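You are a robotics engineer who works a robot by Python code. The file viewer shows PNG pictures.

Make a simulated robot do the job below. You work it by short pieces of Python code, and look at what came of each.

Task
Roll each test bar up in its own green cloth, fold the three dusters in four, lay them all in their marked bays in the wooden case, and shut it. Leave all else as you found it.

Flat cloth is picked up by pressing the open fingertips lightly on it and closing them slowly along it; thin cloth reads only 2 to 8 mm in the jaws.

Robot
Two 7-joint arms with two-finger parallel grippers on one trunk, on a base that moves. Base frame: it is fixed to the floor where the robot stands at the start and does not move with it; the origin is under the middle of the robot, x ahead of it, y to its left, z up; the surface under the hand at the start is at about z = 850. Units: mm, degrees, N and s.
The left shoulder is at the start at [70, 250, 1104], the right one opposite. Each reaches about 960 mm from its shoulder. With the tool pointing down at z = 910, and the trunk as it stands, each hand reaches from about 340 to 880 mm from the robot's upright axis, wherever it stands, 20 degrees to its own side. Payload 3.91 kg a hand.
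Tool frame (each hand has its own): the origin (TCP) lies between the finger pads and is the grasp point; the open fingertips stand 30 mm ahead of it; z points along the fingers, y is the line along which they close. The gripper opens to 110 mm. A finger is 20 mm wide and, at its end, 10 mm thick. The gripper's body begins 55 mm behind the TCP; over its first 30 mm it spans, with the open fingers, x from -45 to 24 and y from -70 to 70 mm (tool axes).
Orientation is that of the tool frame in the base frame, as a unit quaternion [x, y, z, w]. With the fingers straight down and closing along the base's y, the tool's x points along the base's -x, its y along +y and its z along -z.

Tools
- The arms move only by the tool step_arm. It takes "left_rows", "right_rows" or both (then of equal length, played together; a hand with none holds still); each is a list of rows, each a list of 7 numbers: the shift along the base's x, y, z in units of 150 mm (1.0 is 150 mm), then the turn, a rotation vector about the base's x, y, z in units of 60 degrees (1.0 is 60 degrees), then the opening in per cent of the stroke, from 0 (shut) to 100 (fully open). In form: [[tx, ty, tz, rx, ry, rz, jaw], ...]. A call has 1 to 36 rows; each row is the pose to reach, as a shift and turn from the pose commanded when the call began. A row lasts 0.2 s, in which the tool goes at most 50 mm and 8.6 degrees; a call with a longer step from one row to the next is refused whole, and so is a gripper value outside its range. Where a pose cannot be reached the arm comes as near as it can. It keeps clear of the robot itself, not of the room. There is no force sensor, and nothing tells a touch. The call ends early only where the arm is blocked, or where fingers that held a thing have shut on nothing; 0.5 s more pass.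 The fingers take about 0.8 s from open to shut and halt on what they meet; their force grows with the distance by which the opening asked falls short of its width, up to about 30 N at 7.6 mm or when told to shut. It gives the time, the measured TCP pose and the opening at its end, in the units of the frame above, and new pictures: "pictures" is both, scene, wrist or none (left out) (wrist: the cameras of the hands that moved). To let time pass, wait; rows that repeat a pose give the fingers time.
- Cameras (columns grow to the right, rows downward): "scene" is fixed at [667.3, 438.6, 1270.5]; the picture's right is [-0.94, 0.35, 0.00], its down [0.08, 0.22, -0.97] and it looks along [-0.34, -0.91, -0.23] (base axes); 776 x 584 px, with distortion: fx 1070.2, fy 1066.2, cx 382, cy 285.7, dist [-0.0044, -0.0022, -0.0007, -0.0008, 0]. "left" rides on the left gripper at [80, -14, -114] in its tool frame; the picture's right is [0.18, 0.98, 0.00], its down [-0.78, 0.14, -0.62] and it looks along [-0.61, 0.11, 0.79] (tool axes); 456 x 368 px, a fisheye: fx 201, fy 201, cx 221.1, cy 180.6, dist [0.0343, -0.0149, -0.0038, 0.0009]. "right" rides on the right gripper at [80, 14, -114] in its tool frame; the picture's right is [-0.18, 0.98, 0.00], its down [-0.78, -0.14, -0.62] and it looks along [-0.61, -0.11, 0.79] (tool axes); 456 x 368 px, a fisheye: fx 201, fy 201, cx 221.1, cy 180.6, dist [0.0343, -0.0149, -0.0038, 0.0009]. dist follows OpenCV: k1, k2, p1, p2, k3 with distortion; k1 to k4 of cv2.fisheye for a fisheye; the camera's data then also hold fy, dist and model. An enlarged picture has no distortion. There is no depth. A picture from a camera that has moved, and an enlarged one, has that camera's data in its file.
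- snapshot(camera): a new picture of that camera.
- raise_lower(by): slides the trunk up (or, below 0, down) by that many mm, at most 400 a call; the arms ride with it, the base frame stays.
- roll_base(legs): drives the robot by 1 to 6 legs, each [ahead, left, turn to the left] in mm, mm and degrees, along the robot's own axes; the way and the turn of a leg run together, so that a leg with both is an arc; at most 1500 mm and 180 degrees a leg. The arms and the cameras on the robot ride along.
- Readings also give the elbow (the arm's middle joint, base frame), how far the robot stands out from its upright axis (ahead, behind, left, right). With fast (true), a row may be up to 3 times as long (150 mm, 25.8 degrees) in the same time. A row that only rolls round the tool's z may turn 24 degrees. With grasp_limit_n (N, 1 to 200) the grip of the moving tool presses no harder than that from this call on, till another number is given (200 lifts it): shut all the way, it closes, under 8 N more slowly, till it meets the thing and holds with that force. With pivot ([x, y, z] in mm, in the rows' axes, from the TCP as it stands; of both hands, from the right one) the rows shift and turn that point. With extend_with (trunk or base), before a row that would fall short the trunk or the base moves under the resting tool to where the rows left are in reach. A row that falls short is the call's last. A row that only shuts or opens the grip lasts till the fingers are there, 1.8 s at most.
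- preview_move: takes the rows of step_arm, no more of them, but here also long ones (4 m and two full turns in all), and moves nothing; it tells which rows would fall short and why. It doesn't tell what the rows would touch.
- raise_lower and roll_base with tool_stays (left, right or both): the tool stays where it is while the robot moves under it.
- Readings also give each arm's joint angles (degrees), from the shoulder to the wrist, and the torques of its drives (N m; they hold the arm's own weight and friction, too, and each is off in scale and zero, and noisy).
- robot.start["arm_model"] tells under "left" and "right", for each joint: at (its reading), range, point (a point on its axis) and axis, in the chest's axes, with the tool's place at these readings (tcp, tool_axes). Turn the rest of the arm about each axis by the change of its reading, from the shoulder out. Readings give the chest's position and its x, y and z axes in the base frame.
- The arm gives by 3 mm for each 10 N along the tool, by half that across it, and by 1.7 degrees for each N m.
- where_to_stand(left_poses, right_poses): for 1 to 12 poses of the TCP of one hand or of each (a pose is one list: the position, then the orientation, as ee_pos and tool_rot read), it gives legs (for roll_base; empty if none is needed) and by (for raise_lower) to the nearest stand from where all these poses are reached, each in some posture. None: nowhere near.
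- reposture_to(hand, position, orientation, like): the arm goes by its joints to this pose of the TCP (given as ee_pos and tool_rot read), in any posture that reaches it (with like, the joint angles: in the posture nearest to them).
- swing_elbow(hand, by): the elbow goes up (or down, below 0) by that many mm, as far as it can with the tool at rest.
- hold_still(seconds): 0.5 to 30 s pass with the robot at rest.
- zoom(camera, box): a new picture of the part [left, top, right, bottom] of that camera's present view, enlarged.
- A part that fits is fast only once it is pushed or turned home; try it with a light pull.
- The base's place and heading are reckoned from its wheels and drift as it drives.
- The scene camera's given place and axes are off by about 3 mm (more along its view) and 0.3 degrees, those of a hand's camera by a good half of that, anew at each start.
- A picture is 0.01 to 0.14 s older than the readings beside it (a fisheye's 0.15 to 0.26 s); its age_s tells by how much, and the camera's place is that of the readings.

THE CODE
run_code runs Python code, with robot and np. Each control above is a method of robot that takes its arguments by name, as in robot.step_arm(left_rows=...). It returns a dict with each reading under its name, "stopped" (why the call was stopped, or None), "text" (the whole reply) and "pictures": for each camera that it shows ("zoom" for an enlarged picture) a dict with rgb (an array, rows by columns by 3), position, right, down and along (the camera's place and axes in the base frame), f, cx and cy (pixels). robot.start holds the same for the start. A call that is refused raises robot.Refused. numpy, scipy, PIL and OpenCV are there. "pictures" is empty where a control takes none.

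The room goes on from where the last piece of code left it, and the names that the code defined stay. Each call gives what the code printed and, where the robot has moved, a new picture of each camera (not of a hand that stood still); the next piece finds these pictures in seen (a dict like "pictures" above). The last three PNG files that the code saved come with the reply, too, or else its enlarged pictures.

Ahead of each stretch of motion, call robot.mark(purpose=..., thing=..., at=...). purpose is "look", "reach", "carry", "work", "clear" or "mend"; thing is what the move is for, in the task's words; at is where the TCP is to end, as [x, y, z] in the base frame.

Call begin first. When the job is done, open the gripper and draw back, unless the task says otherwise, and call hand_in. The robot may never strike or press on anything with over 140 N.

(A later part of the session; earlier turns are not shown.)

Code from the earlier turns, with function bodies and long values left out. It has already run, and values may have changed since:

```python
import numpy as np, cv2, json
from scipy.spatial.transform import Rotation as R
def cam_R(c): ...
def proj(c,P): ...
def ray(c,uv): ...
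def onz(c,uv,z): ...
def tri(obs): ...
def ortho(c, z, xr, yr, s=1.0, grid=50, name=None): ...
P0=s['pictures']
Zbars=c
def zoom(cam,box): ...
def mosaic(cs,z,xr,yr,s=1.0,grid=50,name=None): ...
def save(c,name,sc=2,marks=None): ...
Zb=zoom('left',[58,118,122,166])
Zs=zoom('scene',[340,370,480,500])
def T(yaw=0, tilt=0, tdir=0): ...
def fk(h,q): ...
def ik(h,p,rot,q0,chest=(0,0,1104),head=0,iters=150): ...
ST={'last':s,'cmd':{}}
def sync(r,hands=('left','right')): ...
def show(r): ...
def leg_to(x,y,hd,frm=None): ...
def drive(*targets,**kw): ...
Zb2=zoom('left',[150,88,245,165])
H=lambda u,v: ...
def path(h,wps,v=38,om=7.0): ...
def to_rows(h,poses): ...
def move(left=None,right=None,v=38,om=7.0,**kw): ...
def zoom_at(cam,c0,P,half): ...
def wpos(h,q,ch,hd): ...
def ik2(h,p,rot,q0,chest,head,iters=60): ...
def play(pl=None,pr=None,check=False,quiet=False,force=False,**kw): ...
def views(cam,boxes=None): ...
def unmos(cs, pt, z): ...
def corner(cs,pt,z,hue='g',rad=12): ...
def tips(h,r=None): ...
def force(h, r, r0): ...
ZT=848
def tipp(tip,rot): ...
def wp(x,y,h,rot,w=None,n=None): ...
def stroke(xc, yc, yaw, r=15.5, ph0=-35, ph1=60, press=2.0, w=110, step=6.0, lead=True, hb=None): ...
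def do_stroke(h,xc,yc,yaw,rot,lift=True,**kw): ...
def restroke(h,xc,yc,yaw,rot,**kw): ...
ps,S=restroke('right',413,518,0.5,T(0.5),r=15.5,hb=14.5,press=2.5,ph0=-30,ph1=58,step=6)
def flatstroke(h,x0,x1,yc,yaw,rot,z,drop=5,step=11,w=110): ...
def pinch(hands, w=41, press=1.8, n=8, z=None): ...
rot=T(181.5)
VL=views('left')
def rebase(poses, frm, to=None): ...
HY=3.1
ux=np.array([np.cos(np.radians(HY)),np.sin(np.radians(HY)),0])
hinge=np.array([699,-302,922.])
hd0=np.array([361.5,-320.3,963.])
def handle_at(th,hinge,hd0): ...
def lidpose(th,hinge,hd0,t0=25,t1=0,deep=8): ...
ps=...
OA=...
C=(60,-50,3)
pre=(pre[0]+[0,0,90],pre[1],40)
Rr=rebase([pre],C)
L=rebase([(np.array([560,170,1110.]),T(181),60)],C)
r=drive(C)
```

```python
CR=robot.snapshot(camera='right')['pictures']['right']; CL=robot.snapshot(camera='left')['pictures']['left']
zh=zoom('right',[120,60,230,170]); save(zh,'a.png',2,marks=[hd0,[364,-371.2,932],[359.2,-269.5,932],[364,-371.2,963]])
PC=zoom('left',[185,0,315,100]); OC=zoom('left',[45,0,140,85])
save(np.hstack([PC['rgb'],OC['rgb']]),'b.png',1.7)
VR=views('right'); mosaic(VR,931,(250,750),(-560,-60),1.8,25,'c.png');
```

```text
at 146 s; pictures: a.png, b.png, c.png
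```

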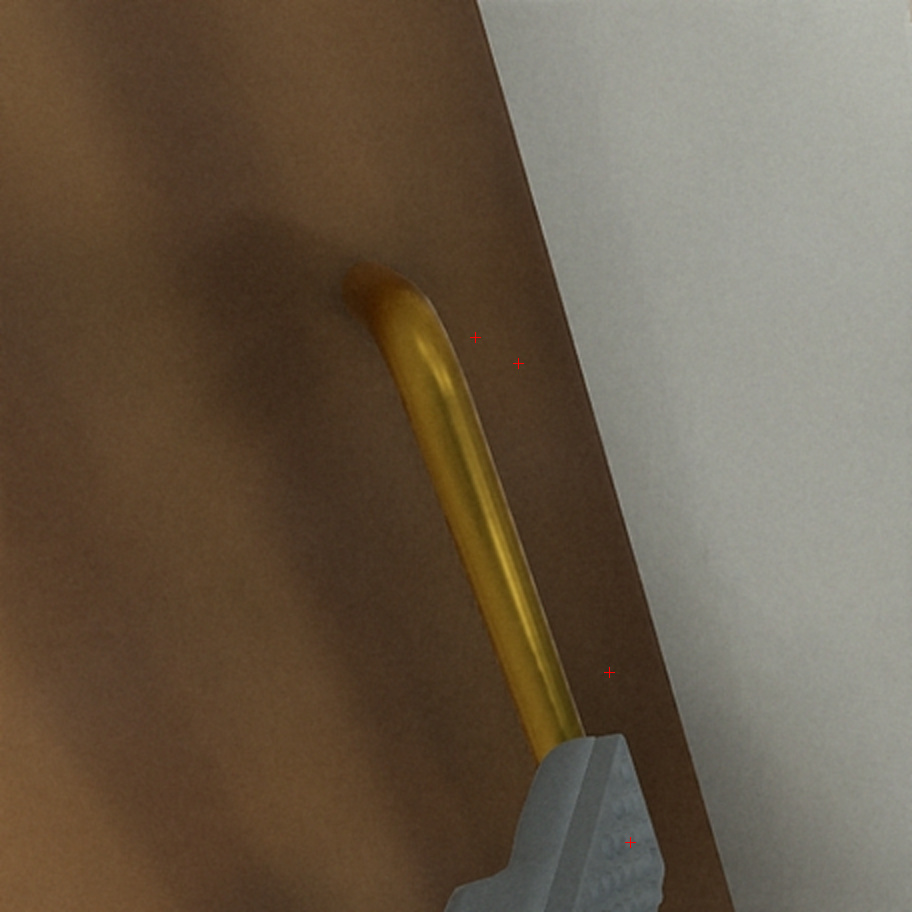

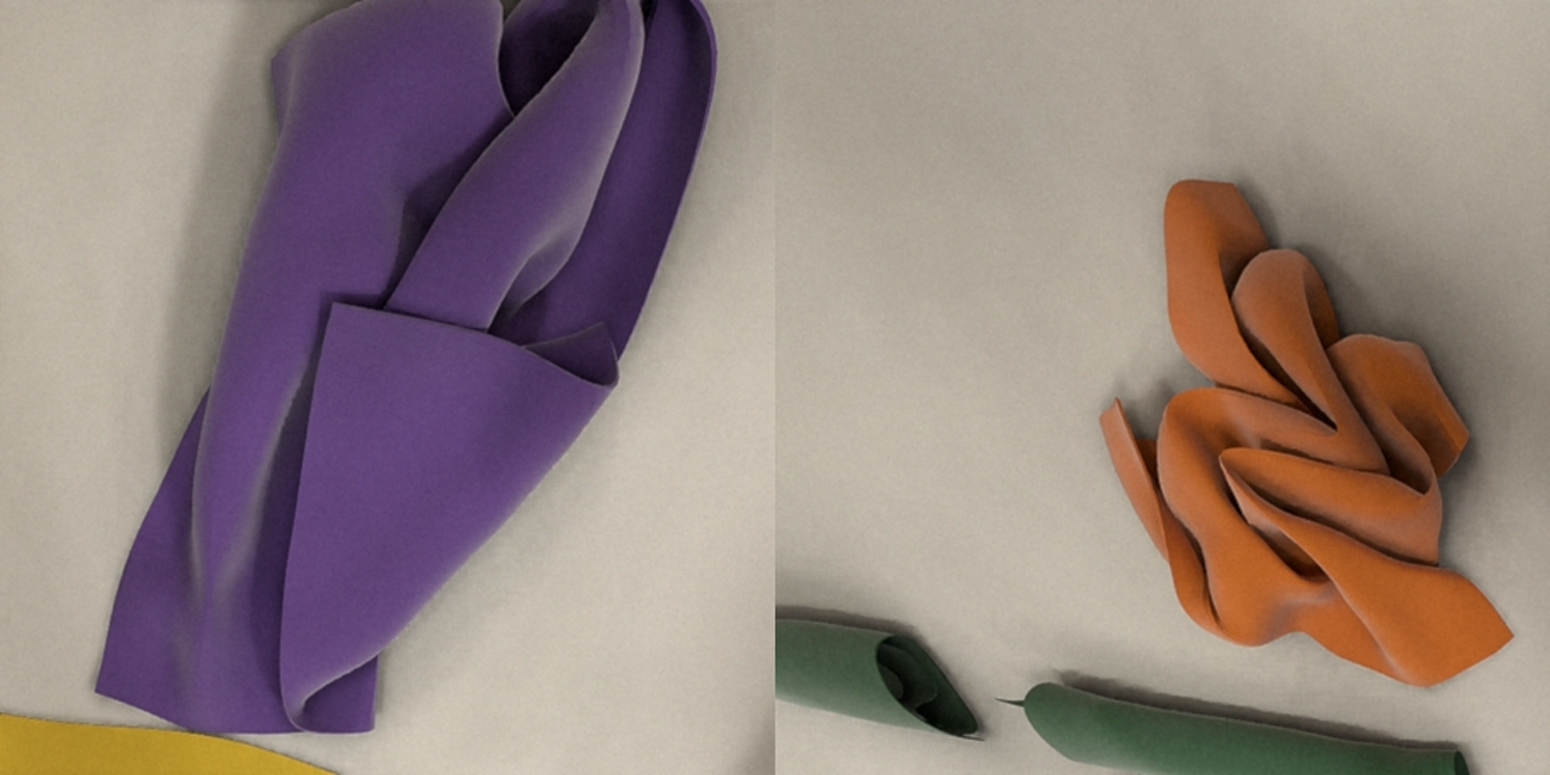

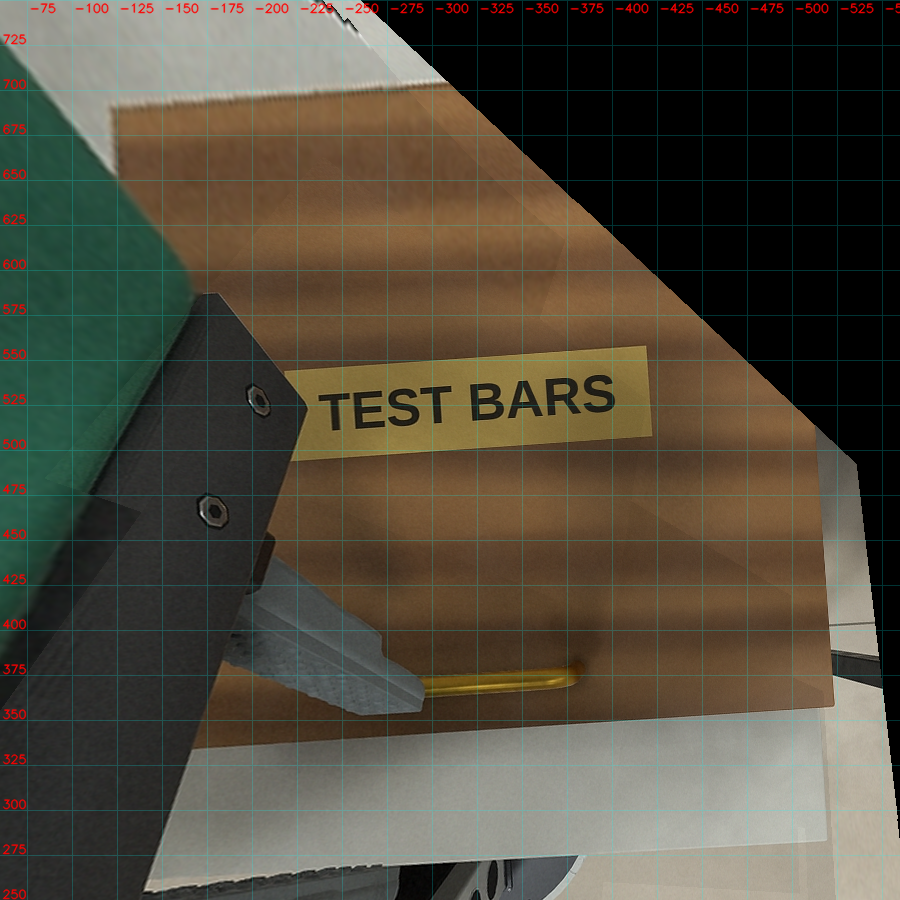

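```python
foot=onz(Zs,[(491,488)],931)[0]; print(foot)
for z in (960,965,970): print(z,proj(Zs,[foot[0],foot[1],z]),proj(Zs,[foot[0]+2.8,foot[1]-50,z]))
print('dia',56/Zs['f']*np.linalg.norm(foot-Zs['position']))
print(onz(zh,[H(368,287)],931),onz(zh,[H(500,560),H(440,380)],964))
```

```text
[ 358.86400688 -273.46877843  931.        ]
960 [[492.96493085 332.03460126]] [[370.70670988 237.37117446]]
965 [[493.28814717 304.84373423]] [[370.85053493 211.44977168]]
970 [[493.61227214 277.5764258 ]] [[370.99474353 185.45924137]]
dia 9.925683869776119
[[ 378.75131667 -381.36721152  931.        ]] [[ 374.79660497 -343.81718953  964.        ]
 [ 376.24331182 -371.36661911  964.        ]]
at 146 s; pictures: none, as the robot has not moved
```

```python
HY=3.9; ux=np.array([np.cos(np.radians(HY)),np.sin(np.radians(HY)),0])
hinge=np.array([705.5,-309,921.]); hd0=np.array([375.3,-331.5,972.])
LP=lambda th: lidpose(th,hinge,hd0,t0=25,t1=8,deep=15)
p,rt=LP(0)
robot.mark(purpose='reach',thing='lid of the wooden case',at=p.round().tolist())
r0=move(right=[(p+[12,0,40],rt,40,3),(p,rt,40,4),(None,None,0,1)])
robot.mark(purpose='work',thing='lid of the wooden case',at=LP(100)[0].round().tolist())
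r=play(None,[(*LP(th),0) for th in (1,2.5,5,8)]); print(force('right',r,r0))
```

```text
t 148.6 stopped None base [56.2, -54.5, 3.1] chest z 1254.3
  left [554.9, 161.6, 1112.1] err [-0.7  1.9  0. ] rot err 0.2 w 60.0 q [125, 41, -125, 116, -71, 70, 62] elb [363, 458, 1424]
  right [380.9, -330.1, 986.2] err [-0.7  1.   0.6] rot err 0.2 w 9.7 q [83, 69, -101, 135, 98, -90, -25] elb [319, -660, 1232]
t 149.9 stopped None base [56.1, -54.5, 3.1] chest z 1252.5
  left [554.7, 161.6, 1112.3] err [-0.9  1.9  0.2] rot err 0.2 w 60.0 q [125, 41, -125, 116, -71, 70, 62] elb [362, 458, 1423]
  right [389.8, -329.5, 1030.5] err [-1.8  0.9 -0.8] rot err 0.6 w 9.7 q [90, 69, -100, 136, 105, -94, -25] elb [317, -661, 1250]
[-8.9 -2.7 -0.4]
at 150 s; pictures: scene, right
```

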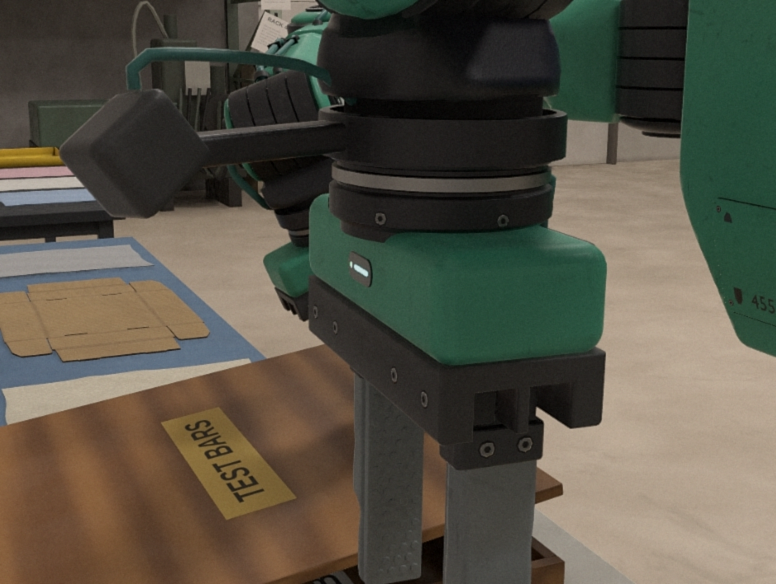

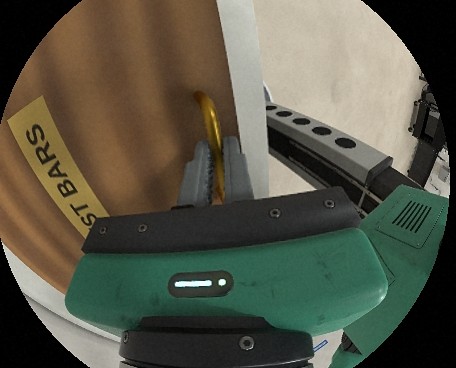

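```python
def radial(r,th):
    d=handle_at(th,hinge,hd0)-hinge; d-=np.array([-ux[1],ux[0],0])*(d@np.array([-ux[1],ux[0],0])); d/=np.linalg.norm(d)
    e=np.array(r['right_ee_pos'])-ST['cmd']['right'][0]; t=np.cross([-ux[1],ux[0],0],d)
    return 'radial err %.1f  tangential %.1f'%(e@d,e@t)
r=play(None,[(*LP(th),0) for th in (11,16,22,28,34,40,45)]); print(radial(r,45))
```

```text
t 151.8 stopped None base [56.1, -54.5, 3.1] chest z 1253.2
  left [553.3, 161.7, 1112.3] err [-2.3  2.   0.2] rot err 0.2 w 60.0 q [125, 41, -125, 116, -71, 70, 62] elb [364, 458, 1423]
  right [508.0, -321.5, 1211.4] err [-4.2  0.7  5.9] rot err 1.0 w 9.7 q [106, 59, -87, 115, 120, -110, -28] elb [371, -623, 1316]
radial err 7.3  tangential 0.1
at 152 s; pictures: scene, right
```

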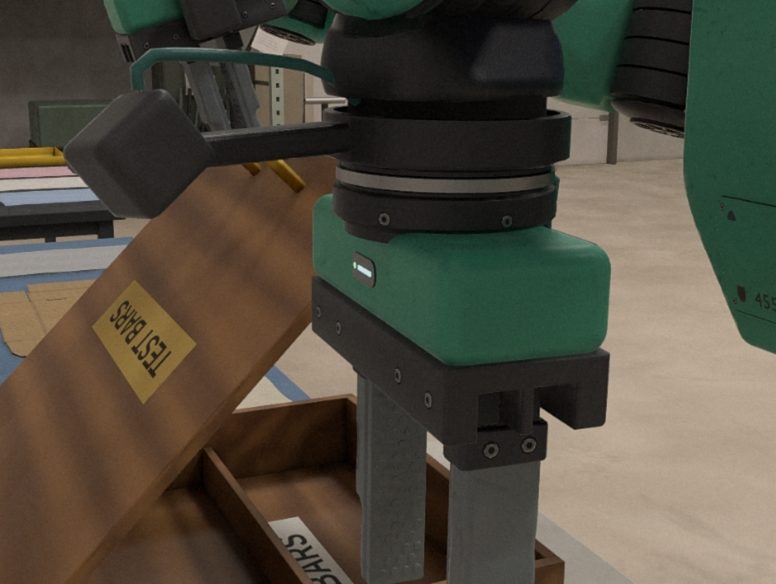

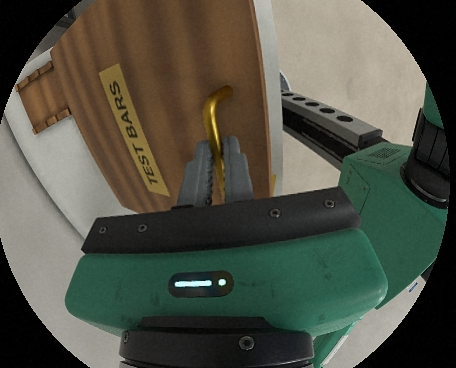

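```python
print(tri([(Zb,H(172,236)),(Zb2,H(298,247))]),tri([(Zb,H(395,261)),(Zb2,H(505,218))]))
print('lid corner',tri([(Zbars,(102,204)),(Zb2,H(60,270))]))
print(force('right',r,r0), r['right_joint torques'])
Sn=robot.snapshot(camera='scene')['pictures']['scene']
save(np.hstack([S['rgb'][360:584,300:620],Sn['rgb'][360:584,300:620]]),'a.png',2)
CR=robot.snapshot(camera='right')['pictures']['right']
save(zoom('right',[170,80,280,200]),'b.png',1.5)
```

```text
(array([ 709.2, -433. ,  925.7]), array([0.5, 0.5])) (array([ 707.4, -383.3,  921.1]), array([0.5, 0.5]))
lid corner (array([ 707.3, -486.5,  938.4]), array([0.8, 0.7]))
[-24.6 -11.5   6.1] [12.71, -3.58, 4.72, -4.31, -2.9, 2.11, -0.03]
Traceback (most recent call last):
  File "code67", line 6, in <module>
    save(np.hstack([S['rgb'][360:584,300:620],Sn['rgb'][360:584,300:620]]),'a.png',2)
                    ~^^^^^^^
IndexError: invalid index to scalar variable.
at 152 s; pictures: none, as the robot has not moved
```

```python
S0=P0['scene']
save(np.hstack([S0['rgb'][360:584,300:620],Sn['rgb'][360:584,300:620]]),'a.png',2)
hinge=np.array([715.5,-308.4,927.5])
hm=np.array(r['right_ee_pos'])+R.from_quat(r['right_tool_rot']).apply([0,0,15])
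print(np.linalg.norm(hm-hinge),np.linalg.norm(hd0-hinge),hm,handle_at(44,hinge,hd0))
r=play(None,[(*LP(th),0) for th in (47,52,58,64,70)]); print(radial(r,70),force('right',r,r0))
```

```text
343.2125394045862 343.8748318792755 [ 503.52277635 -321.89599435 1197.08924681] [ 501.61955131 -322.88839693 1196.37755582]
t 153.2 stopped None base [56.2, -54.5, 3.1] chest z 1253.0
  left [555.7, 161.3, 1112.0] err [ 0.1  1.6 -0.1] rot err 0.1 w 60.0 q [125, 41, -125, 116, -71, 70, 62] elb [362, 459, 1424]
  right [645.4, -312.2, 1277.3] err [ 1.5  1.  -0.5] rot err 0.7 w 9.7 q [120, 45, -103, 88, 119, -108, -46] elb [412, -557, 1400]
radial err -0.8  tangential 1.4 [-12.7  -9.3 -16.4]
at 153 s; pictures: scene, right, a.png
```

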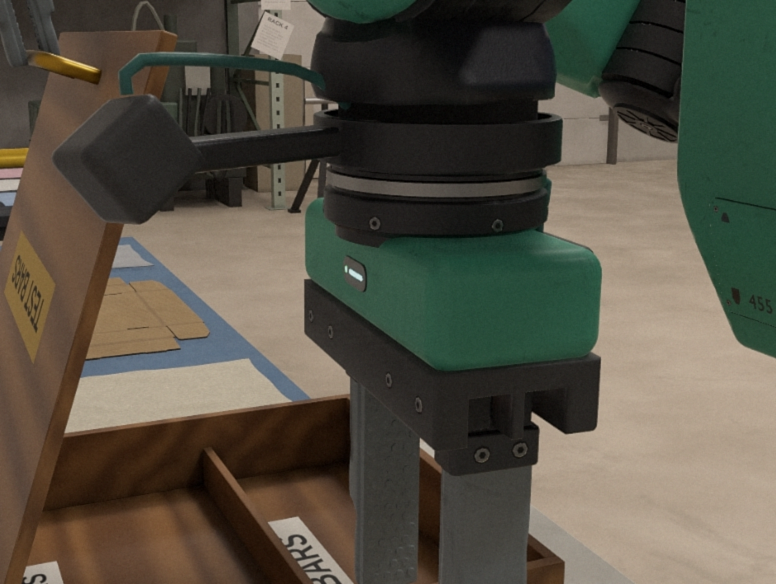

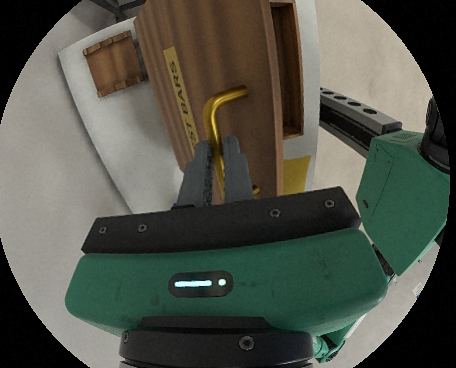

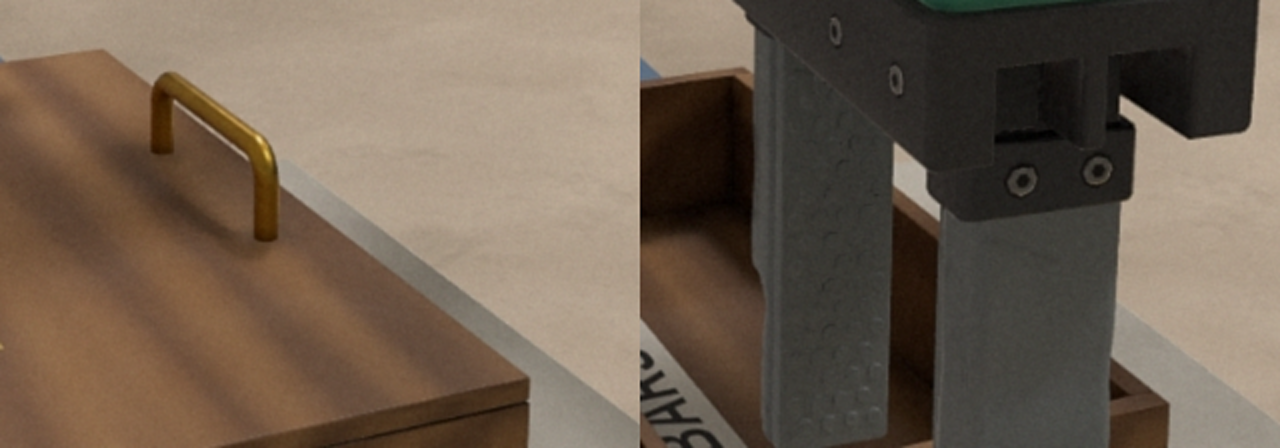

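```python
r=play(None,[(*LP(th),0) for th in (75,81,86,90,93,95)]); print(radial(r,95))
r=play(None,[(*LP(95),18),(*LP(95),32),(*LP(95),32)],pictures='wrist')
save(zoom('right',[160,70,290,200]),'b.png',1.5)
```

```text
t 154.7 stopped None base [56.2, -54.5, 3.1] chest z 1253.8
  left [555.7, 161.3, 1112.0] err [ 0.1  1.6 -0.1] rot err 0.1 w 60.0 q [125, 41, -125, 116, -71, 70, 62] elb [362, 459, 1425]
  right [792.2, -302.0, 1275.9] err [ 0.7  1.1 -2.3] rot err 0.5 w 9.7 q [113, 28, -103, 53, 111, -108, -64] elb [483, -453, 1394]
radial err -2.0  tangential 1.3
t 156.5 stopped None base [56.2, -54.5, 3.1] chest z 1254.0
  left [555.0, 162.0, 1111.8] err [-0.6  2.3 -0.3] rot err 0.1 w 60.0 q [125, 41, -125, 116, -71, 70, 62] elb [362, 459, 1424]
  right [792.0, -301.5, 1278.3] err [0.5 1.6 0.1] rot err 0.2 w 31.5 q [113, 28, -103, 53, 111, -108, -65] elb [483, -452, 1395]
at 156 s; pictures: scene, right, b.png
```

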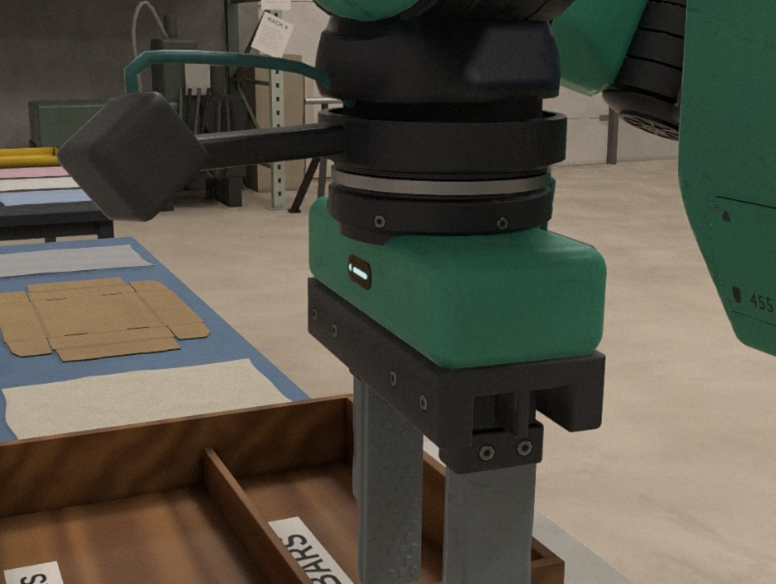

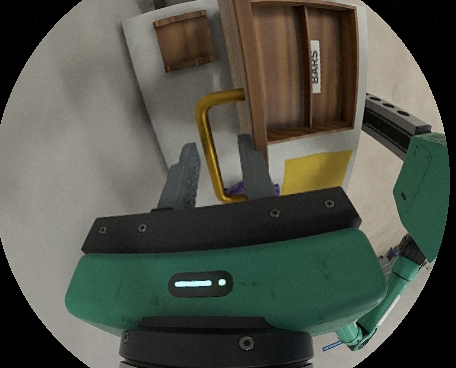

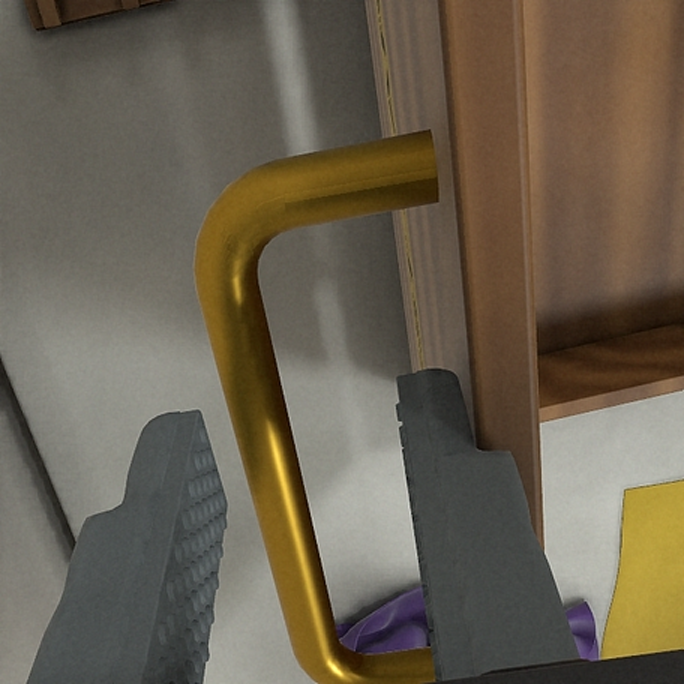

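```python
r0=ST['last']
for th in (98,100,102,104):
    r=play(None,[(*LP(th-1),32),(*LP(th),32)],quiet=True,pictures='wrist'); F=force('right',r,r0); print(th,radial(r,th),F,r['right_ee_pos'])
    c=r['pictures']['right']
    if F[0]<-7: break
save(zoom('right',[160,70,290,200]),'b.png',1.5)
```

```text
98 radial err 0.1  tangential -0.4 [-0.6  0.5  0.6] [808.5, -300.9, 1274.0]
100 radial err 0.4  tangential 0.0 [ 2.1  1.2 -1. ] [820.4, -299.7, 1270.8]
102 radial err 1.4  tangential -0.1 [2.9 1.6 0.9] [832.1, -299.7, 1268.0]
104 radial err 0.4  tangential 0.4 [ 0.9  1.6 -2.2] [843.4, -298.0, 1262.7]
at 160 s; pictures: scene, right, b.png
```

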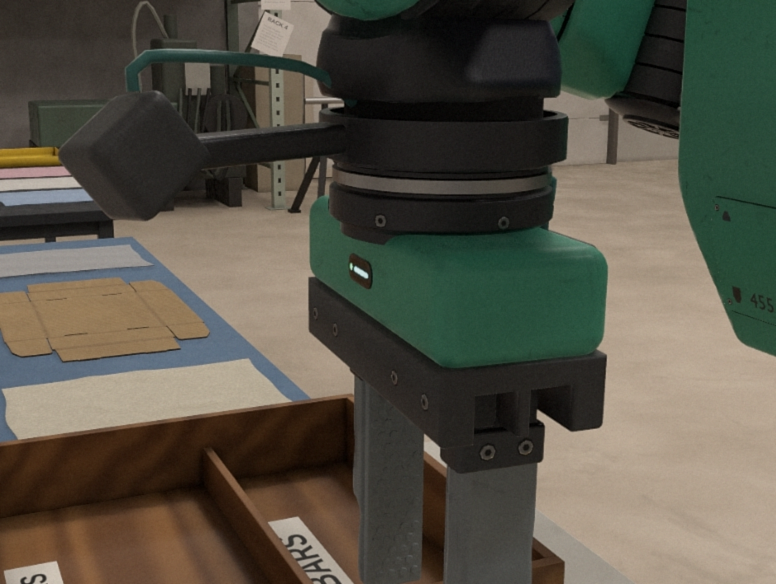

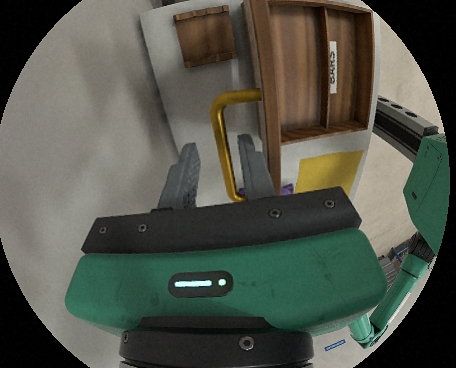

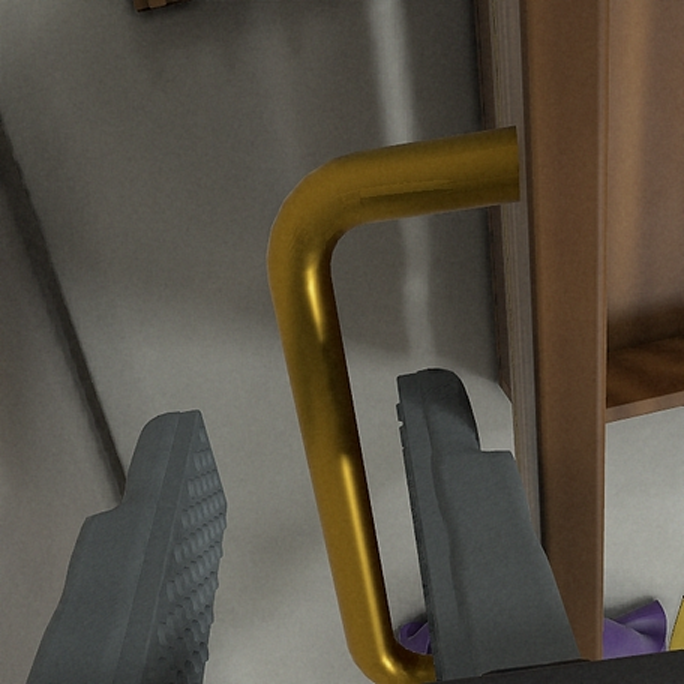

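```python
VC=views('right',[[0,0,456,200],[255,0,385,75],[255,60,385,150],[290,20,380,120]])
mosaic(VC,920,(280,780),(-580,-80),1.8,25,'a.png'); 
save(zoom('scene',[0,380,400,584]),'b.png',1)
p0=ST['cmd']['right'][0]
Rr=[(p0+[-5,0,35],T(90+HY,3,180),32,3),(p0+[-12,0,80],T(90+HY,8,0),32,3),([740,-295,1365],T(90+HY,12,0),34,3),([560,-270,1290],T(80),40,5),([420,-235,1130],T(45),42,6)]
move(right=Rr,check=True)
```

```text
20 rows: every row is in reach
at 160 s; pictures: scene, a.png, b.png
```

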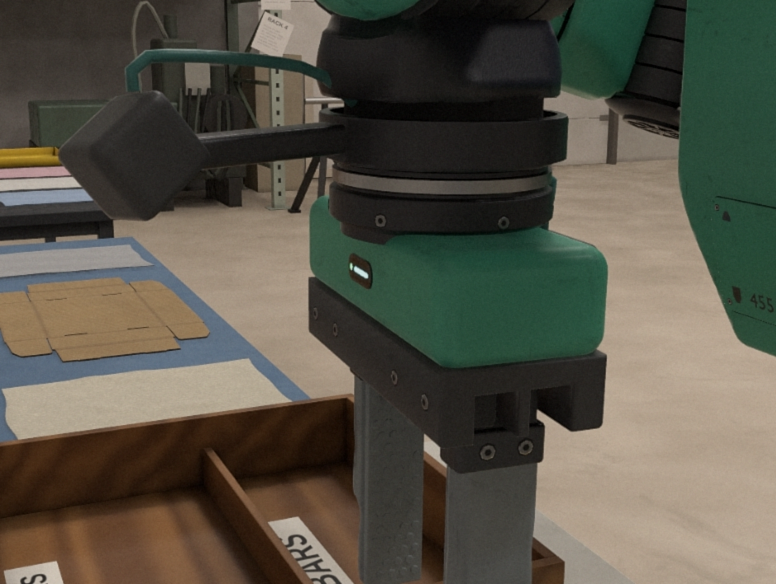

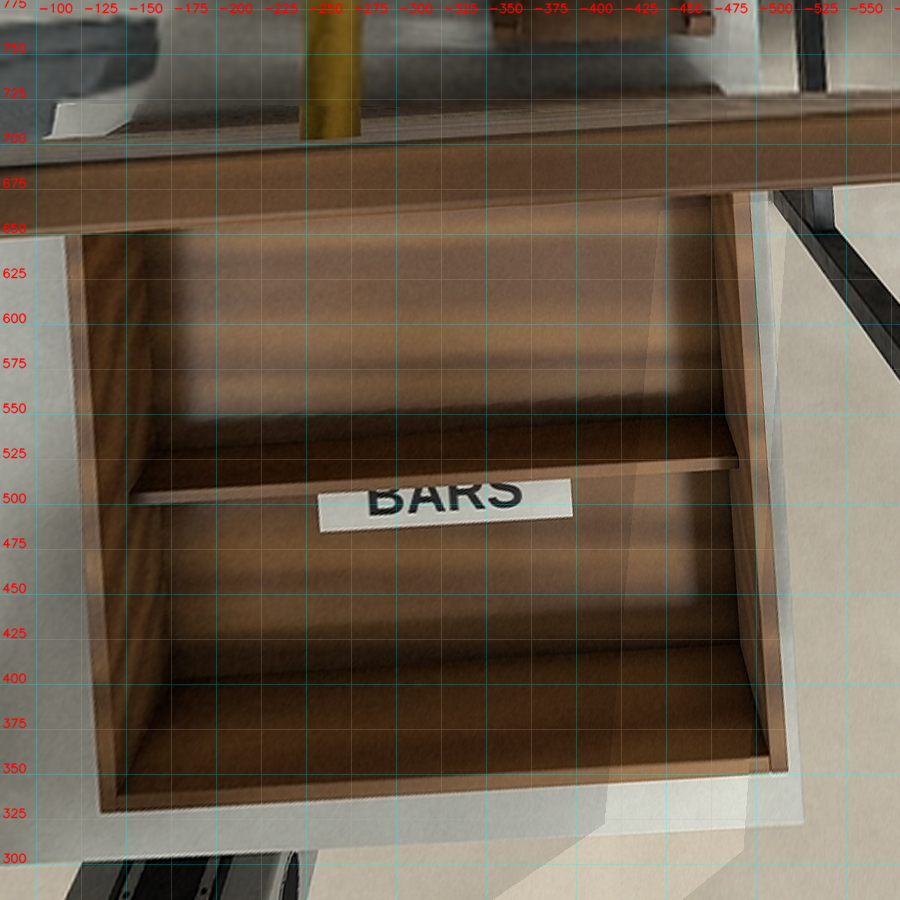

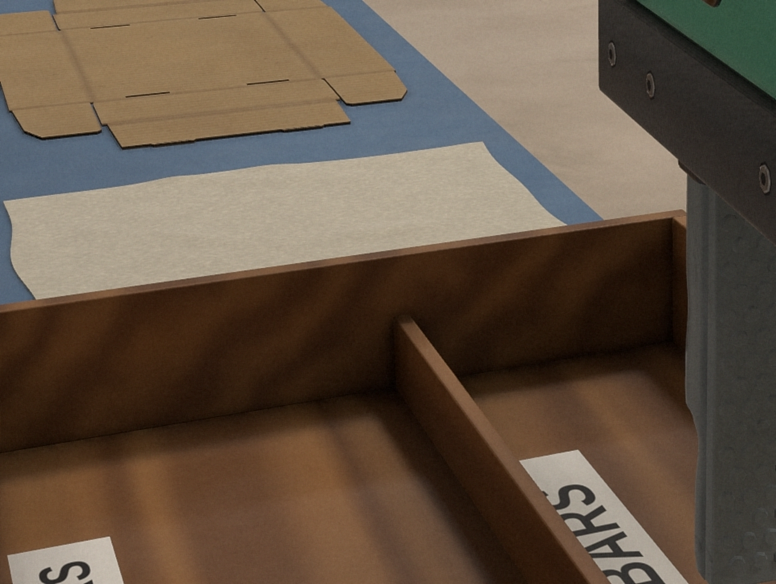

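```python
B=(-110,146,1)
robot.mark(purpose='clear',thing='lid of the wooden case',at=[555,-165,1100])
tR=rebase([(np.array([385,10,1060.]),T(90),42)],B)[0]; tL=rebase([(np.array([385,282,1060.]),T(90),42)],B)[0]
Rr=[(p0+[-5,0,35],T(90+HY,3,180),32,3),(p0+[-12,0,80],T(90+HY,8,0),32,3),([745,-285,1362],T(90+HY,12,0),34,3),([610,-235,1260],T(92),40,4),(*tR,6)]
r=move([(*tL,14)],Rr,pictures='wrist')
VC2=views('right',[[0,0,456,200],[140,0,310,80],[100,0,220,100],[220,0,340,100]])
robot.mark(purpose='reach',thing='yellow duster',at=[385,10,878])
r=drive(B)
VL=views('left');VR=views('right')
mosaic(VL,ZT,(170,800),(-80,560),1.4,50,'a.png');mosaic(VR,ZT,(170,800),(-300,340),1.4,50,'b.png');
```

```text
t 165.3 stopped None base [56.2, -54.5, 3.1] chest z 1254.1
  left [545.3, 101.6, 1060.1] err [-0.6  2.1  0.1] rot err 0.5 w 42.0 q [113, 35, -118, 116, -78, 69, -16] elb [415, 426, 1379]
  right [556.1, -171.5, 1060.4] err [0.2 0.8 0.4] rot err 0.0 w 40.9 q [108, 38, -112, 118, 98, -74, -13] elb [463, -518, 1351]
t 167.8 stopped None base [-107.8, 143.6, 1.3] chest z 1254.1
  left [383.8, 287.9, 1059.6] err [0. 0. 0.] rot err 0.0 w 42.0 q [113, 35, -118, 117, -79, 69, -16] elb [263, 617, 1379]
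  right [386.8, 15.3, 1060.7] err [0. 0. 0.] rot err 0.0 w 40.9 q [108, 38, -112, 118, 98, -74, -13] elb [283, -328, 1351]
at 168 s; pictures: scene, right, left, a.png, b.png
```

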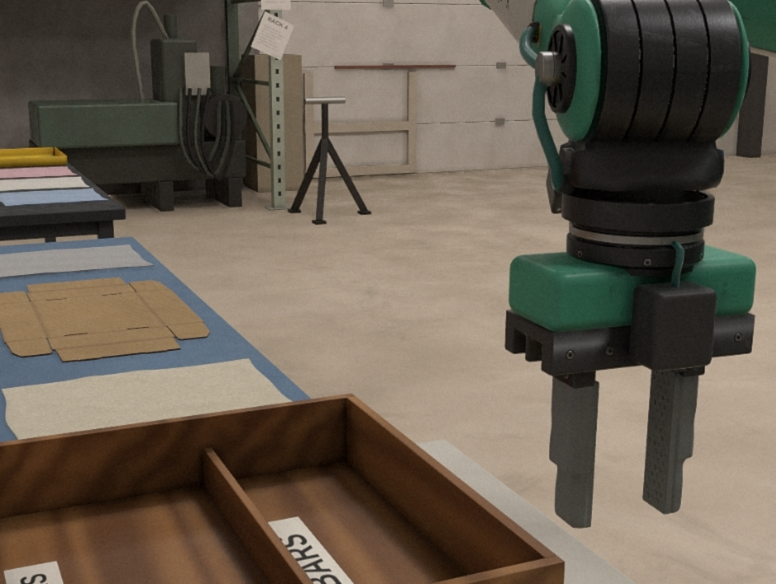

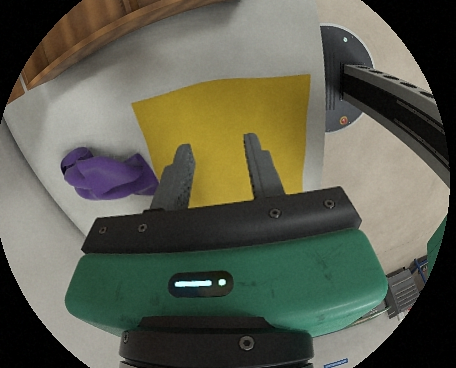

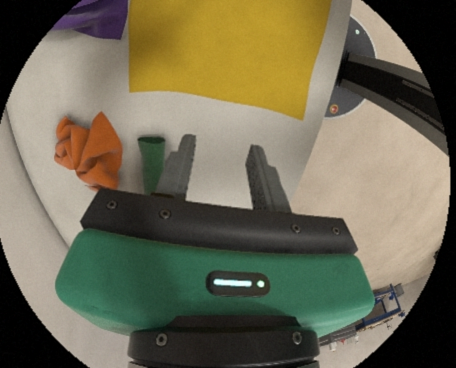

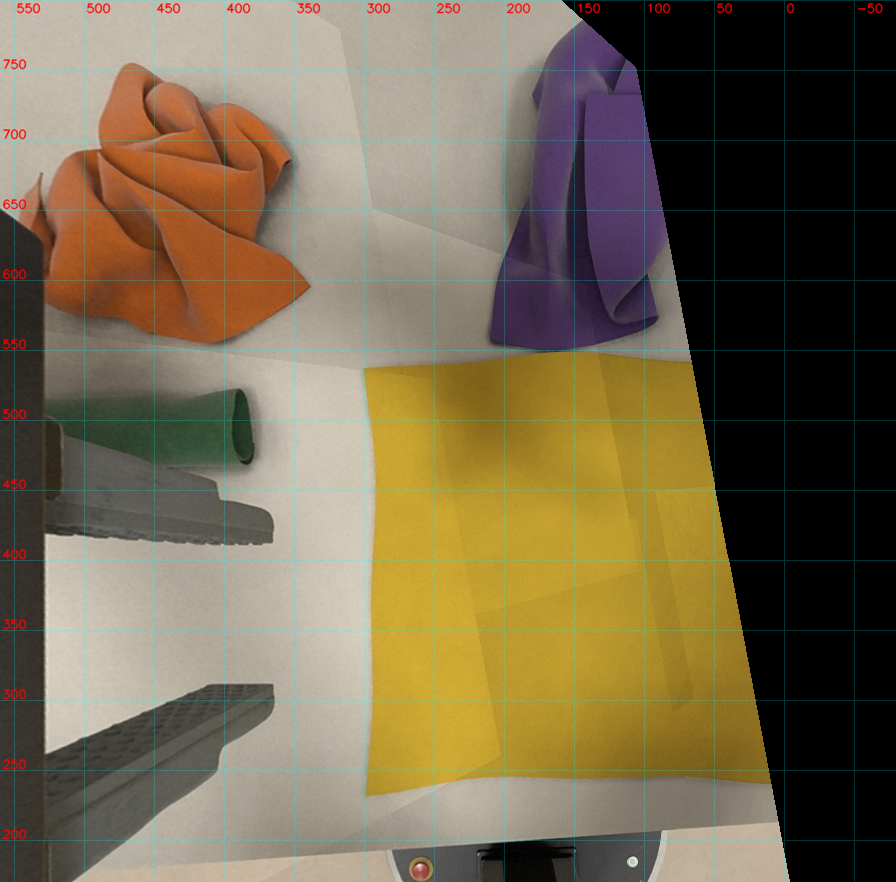

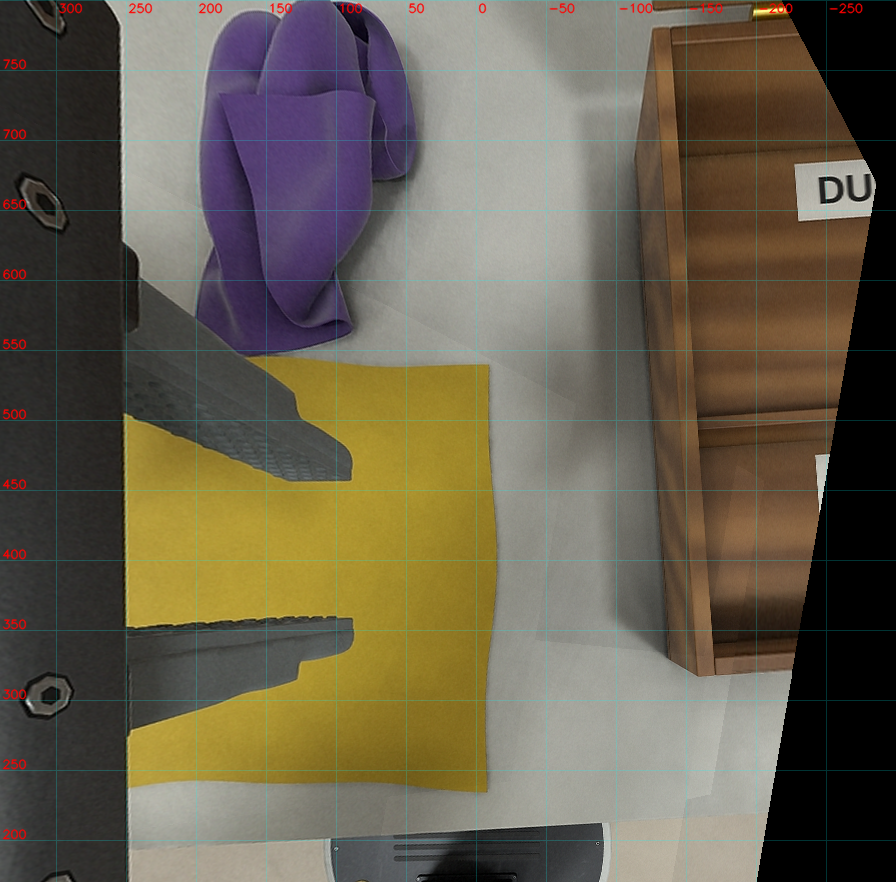

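```python
r=move([([389,272,905],T(90),52,5)],[([390,16,905],T(90),52,5)],quiet=True)
r=pinch({'left':([389,272],T(90),[0,0]),'right':([390,16],T(90),[0,0])},w=52,n=9)
zl=zoom('left',[130,20,320,200]);zr=zoom('right',[155,90,285,200])
save(np.hstack([zl['rgb'],zr['rgb']]),'a.png',1.2)
```

```text
left z 877.9 err 1.2 [ 1.1 -0.3  0.5]
right z 879.2 err 2.5 [-1.3 -2.7  8.7]
t 176.0 stopped None base [-107.7, 143.5, 1.3] chest z 1254.8
  left [388.5, 272.3, 877.9] err [-0.5  0.3  1.2] rot err 0.2 w 2.5 q [95, 27, -126, 108, -97, 56, -9] elb [313, 571, 1277]
  right [390.6, 16.7, 879.3] err [0.6 0.7 2.6] rot err 0.2 w 2.5 q [91, 33, -121, 110, 80, -61, -9] elb [316, -298, 1253]
at 176 s; pictures: scene, right, left, a.png
```

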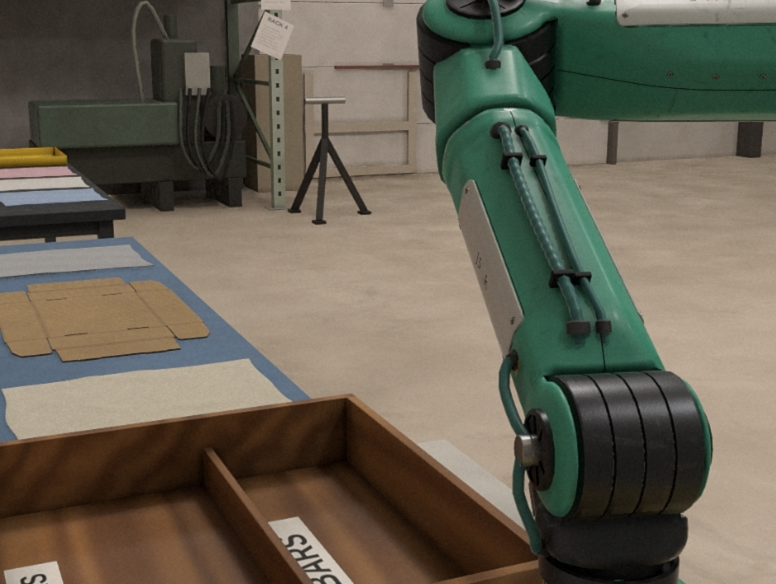

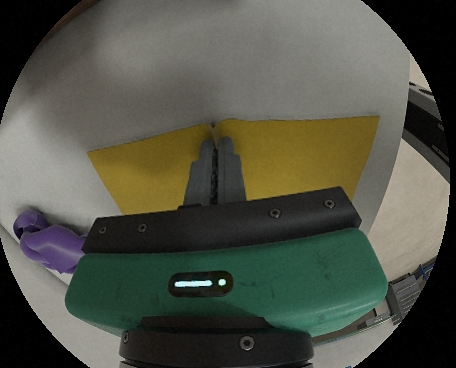

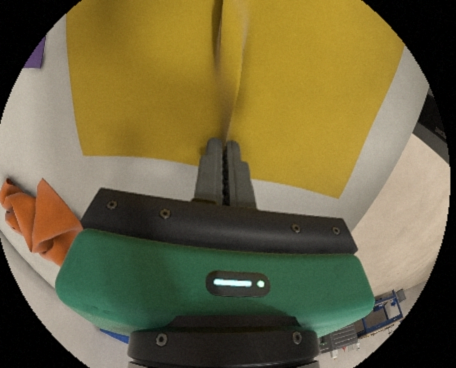

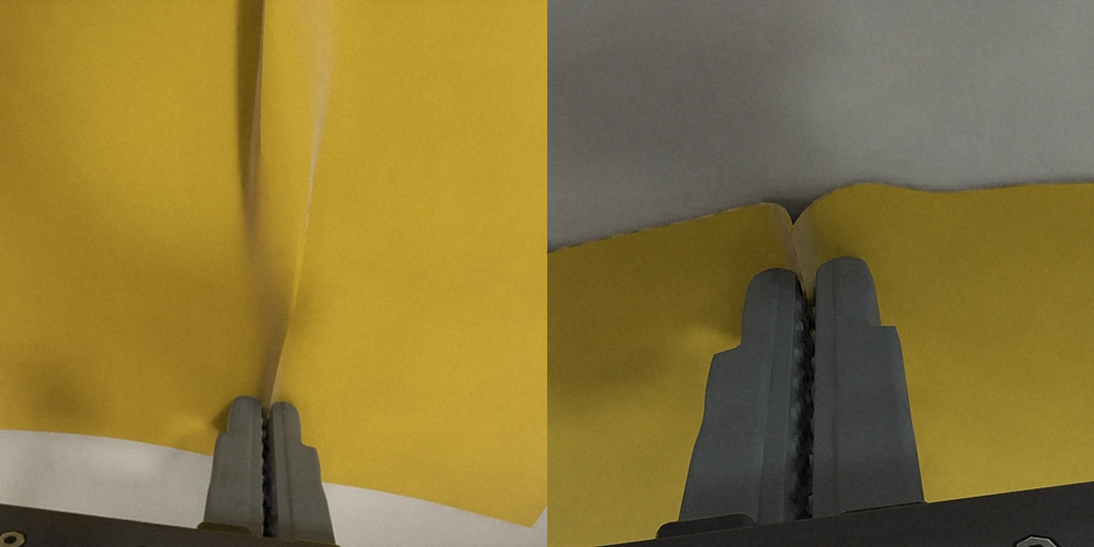

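```python
robot.mark(purpose='work',thing='yellow duster',at=[255,16,890])
r=move([wp(393,273,40,T(90),0,3),wp(402,273,152,T(90),0,6)],[wp(394,15,40,T(90),0,3),wp(403,15,152,T(90),0,6)])
zl=zoom('left',[100,0,350,200]);zr=zoom('right',[135,60,305,200])
save(np.hstack([zl['rgb'],zr['rgb']]),'a.png',1.5)
```

```text
t 178.9 stopped None base [-107.7, 143.5, 1.3] chest z 1254.1
  left [401.8, 272.8, 1030.3] err [-0.2 -0.2 -0.2] rot err 0.2 w 2.5 q [110, 31, -119, 113, -81, 67, -16] elb [282, 596, 1364]
  right [402.0, 15.4, 1030.0] err [-1.   0.4 -0.5] rot err 0.3 w 2.5 q [106, 36, -114, 115, 96, -72, -14] elb [293, -320, 1336]
at 179 s; pictures: scene, right, left, a.png
```

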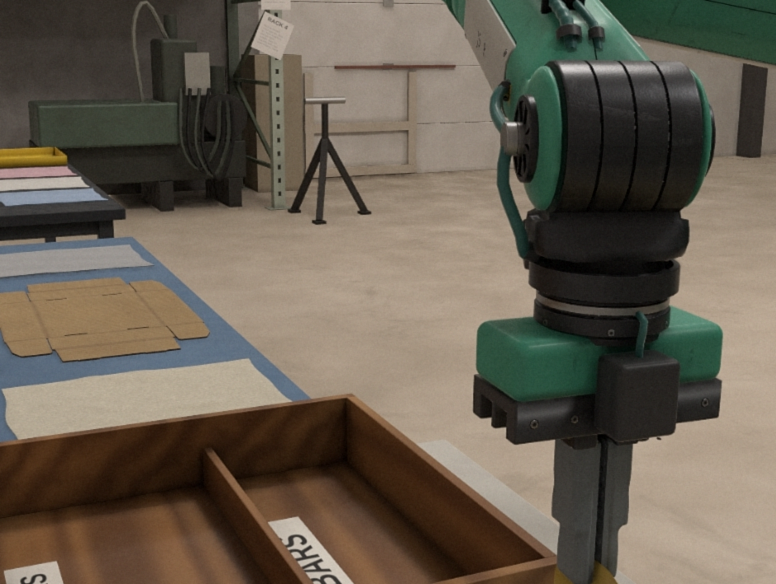

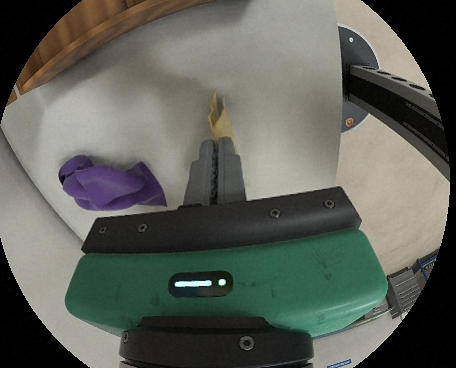

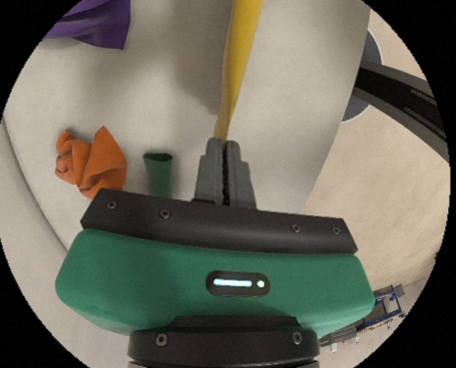

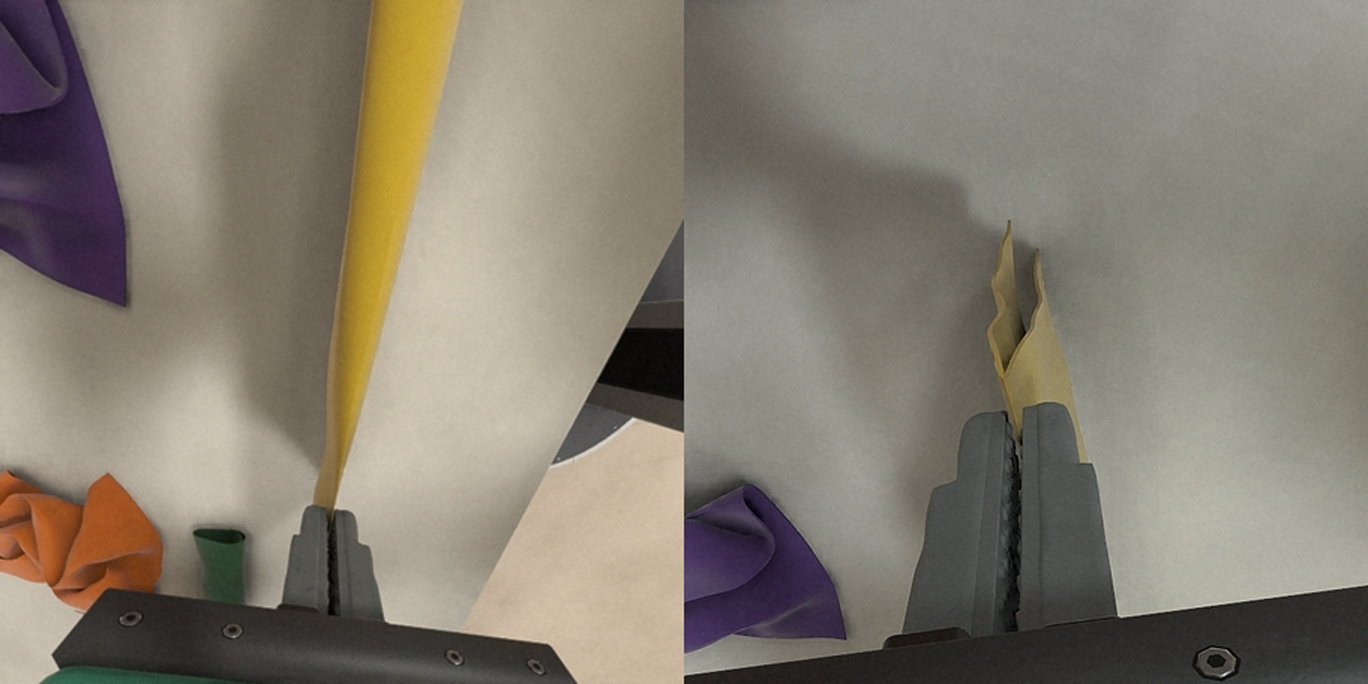

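```python
prof=[(385,131,0,2),(355,112,0,2),(315,86,6,3),(278,50,14,3),(255,18,22,3),(247,9,25,2)]
r=move([wp(x,273,h,T(90,t,0),0,n) for x,h,t,n in prof],[wp(x+1,15,h,T(90,t,0),0,n) for x,h,t,n in prof])
robot.mark(purpose='clear',thing='yellow duster',at=[260,15,980])
L=[wp(246,273,14,T(90,25,0),34,3),wp(232,275,50,T(90,20,0),40,3),wp(280,320,120,T(110,0,0),42,5)]
Rr=[wp(247,15,14,T(90,25,0),34,3),wp(233,13,50,T(90,20,0),40,3),wp(290,50,120,T(55,0,0),60,5)]
r=move(L,Rr)
VL=views('left');VR=views('right')
mosaic(VL,ZT,(170,470),(-60,360),2,25,'a.png');mosaic(VR,ZT,(170,470),(-60,360),2,25,'b.png');
```

```text
t 183.6 stopped None base [-107.7, 143.5, 1.3] chest z 1253.1
  left [234.0, 273.0, 885.2] err [-0.3  0.   0.5] rot err 0.2 w 2.5 q [87, 26, -132, 140, -149, 81, 38] elb [315, 563, 1218]
  right [234.3, 15.1, 884.7] err [-1.   0.1  0. ] rot err 0.3 w 2.5 q [81, 31, -128, 141, 29, -85, 35] elb [314, -291, 1188]
Traceback (most recent call last):
  File "code75", line 7, in <module>
    r=move(L,Rr)
  File "code11", line 43, in move
    return play(path('left',left,v,om) if left else None,path('right',right,v,om) if right else None,**kw)
  File "code18", line 9, in play
    if 'every row is in reach' not in pv and not force: raise RuntimeError('preview: '+pv)
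                                                        ^^^^^^^^^^^^^^^^^^^^^^^^^^^^^^^^^^
RuntimeError: preview: right hand would fall short: row 5, 6, 7 (row 5: joint 4 at its end (1 is at the shoulder); short by 4.0 mm and 0.0 degrees; another posture of the arm reaches the last pose; with extend_with the robot looks for a place from which the rows are in reach)
at 184 s; pictures: scene, right, left
```

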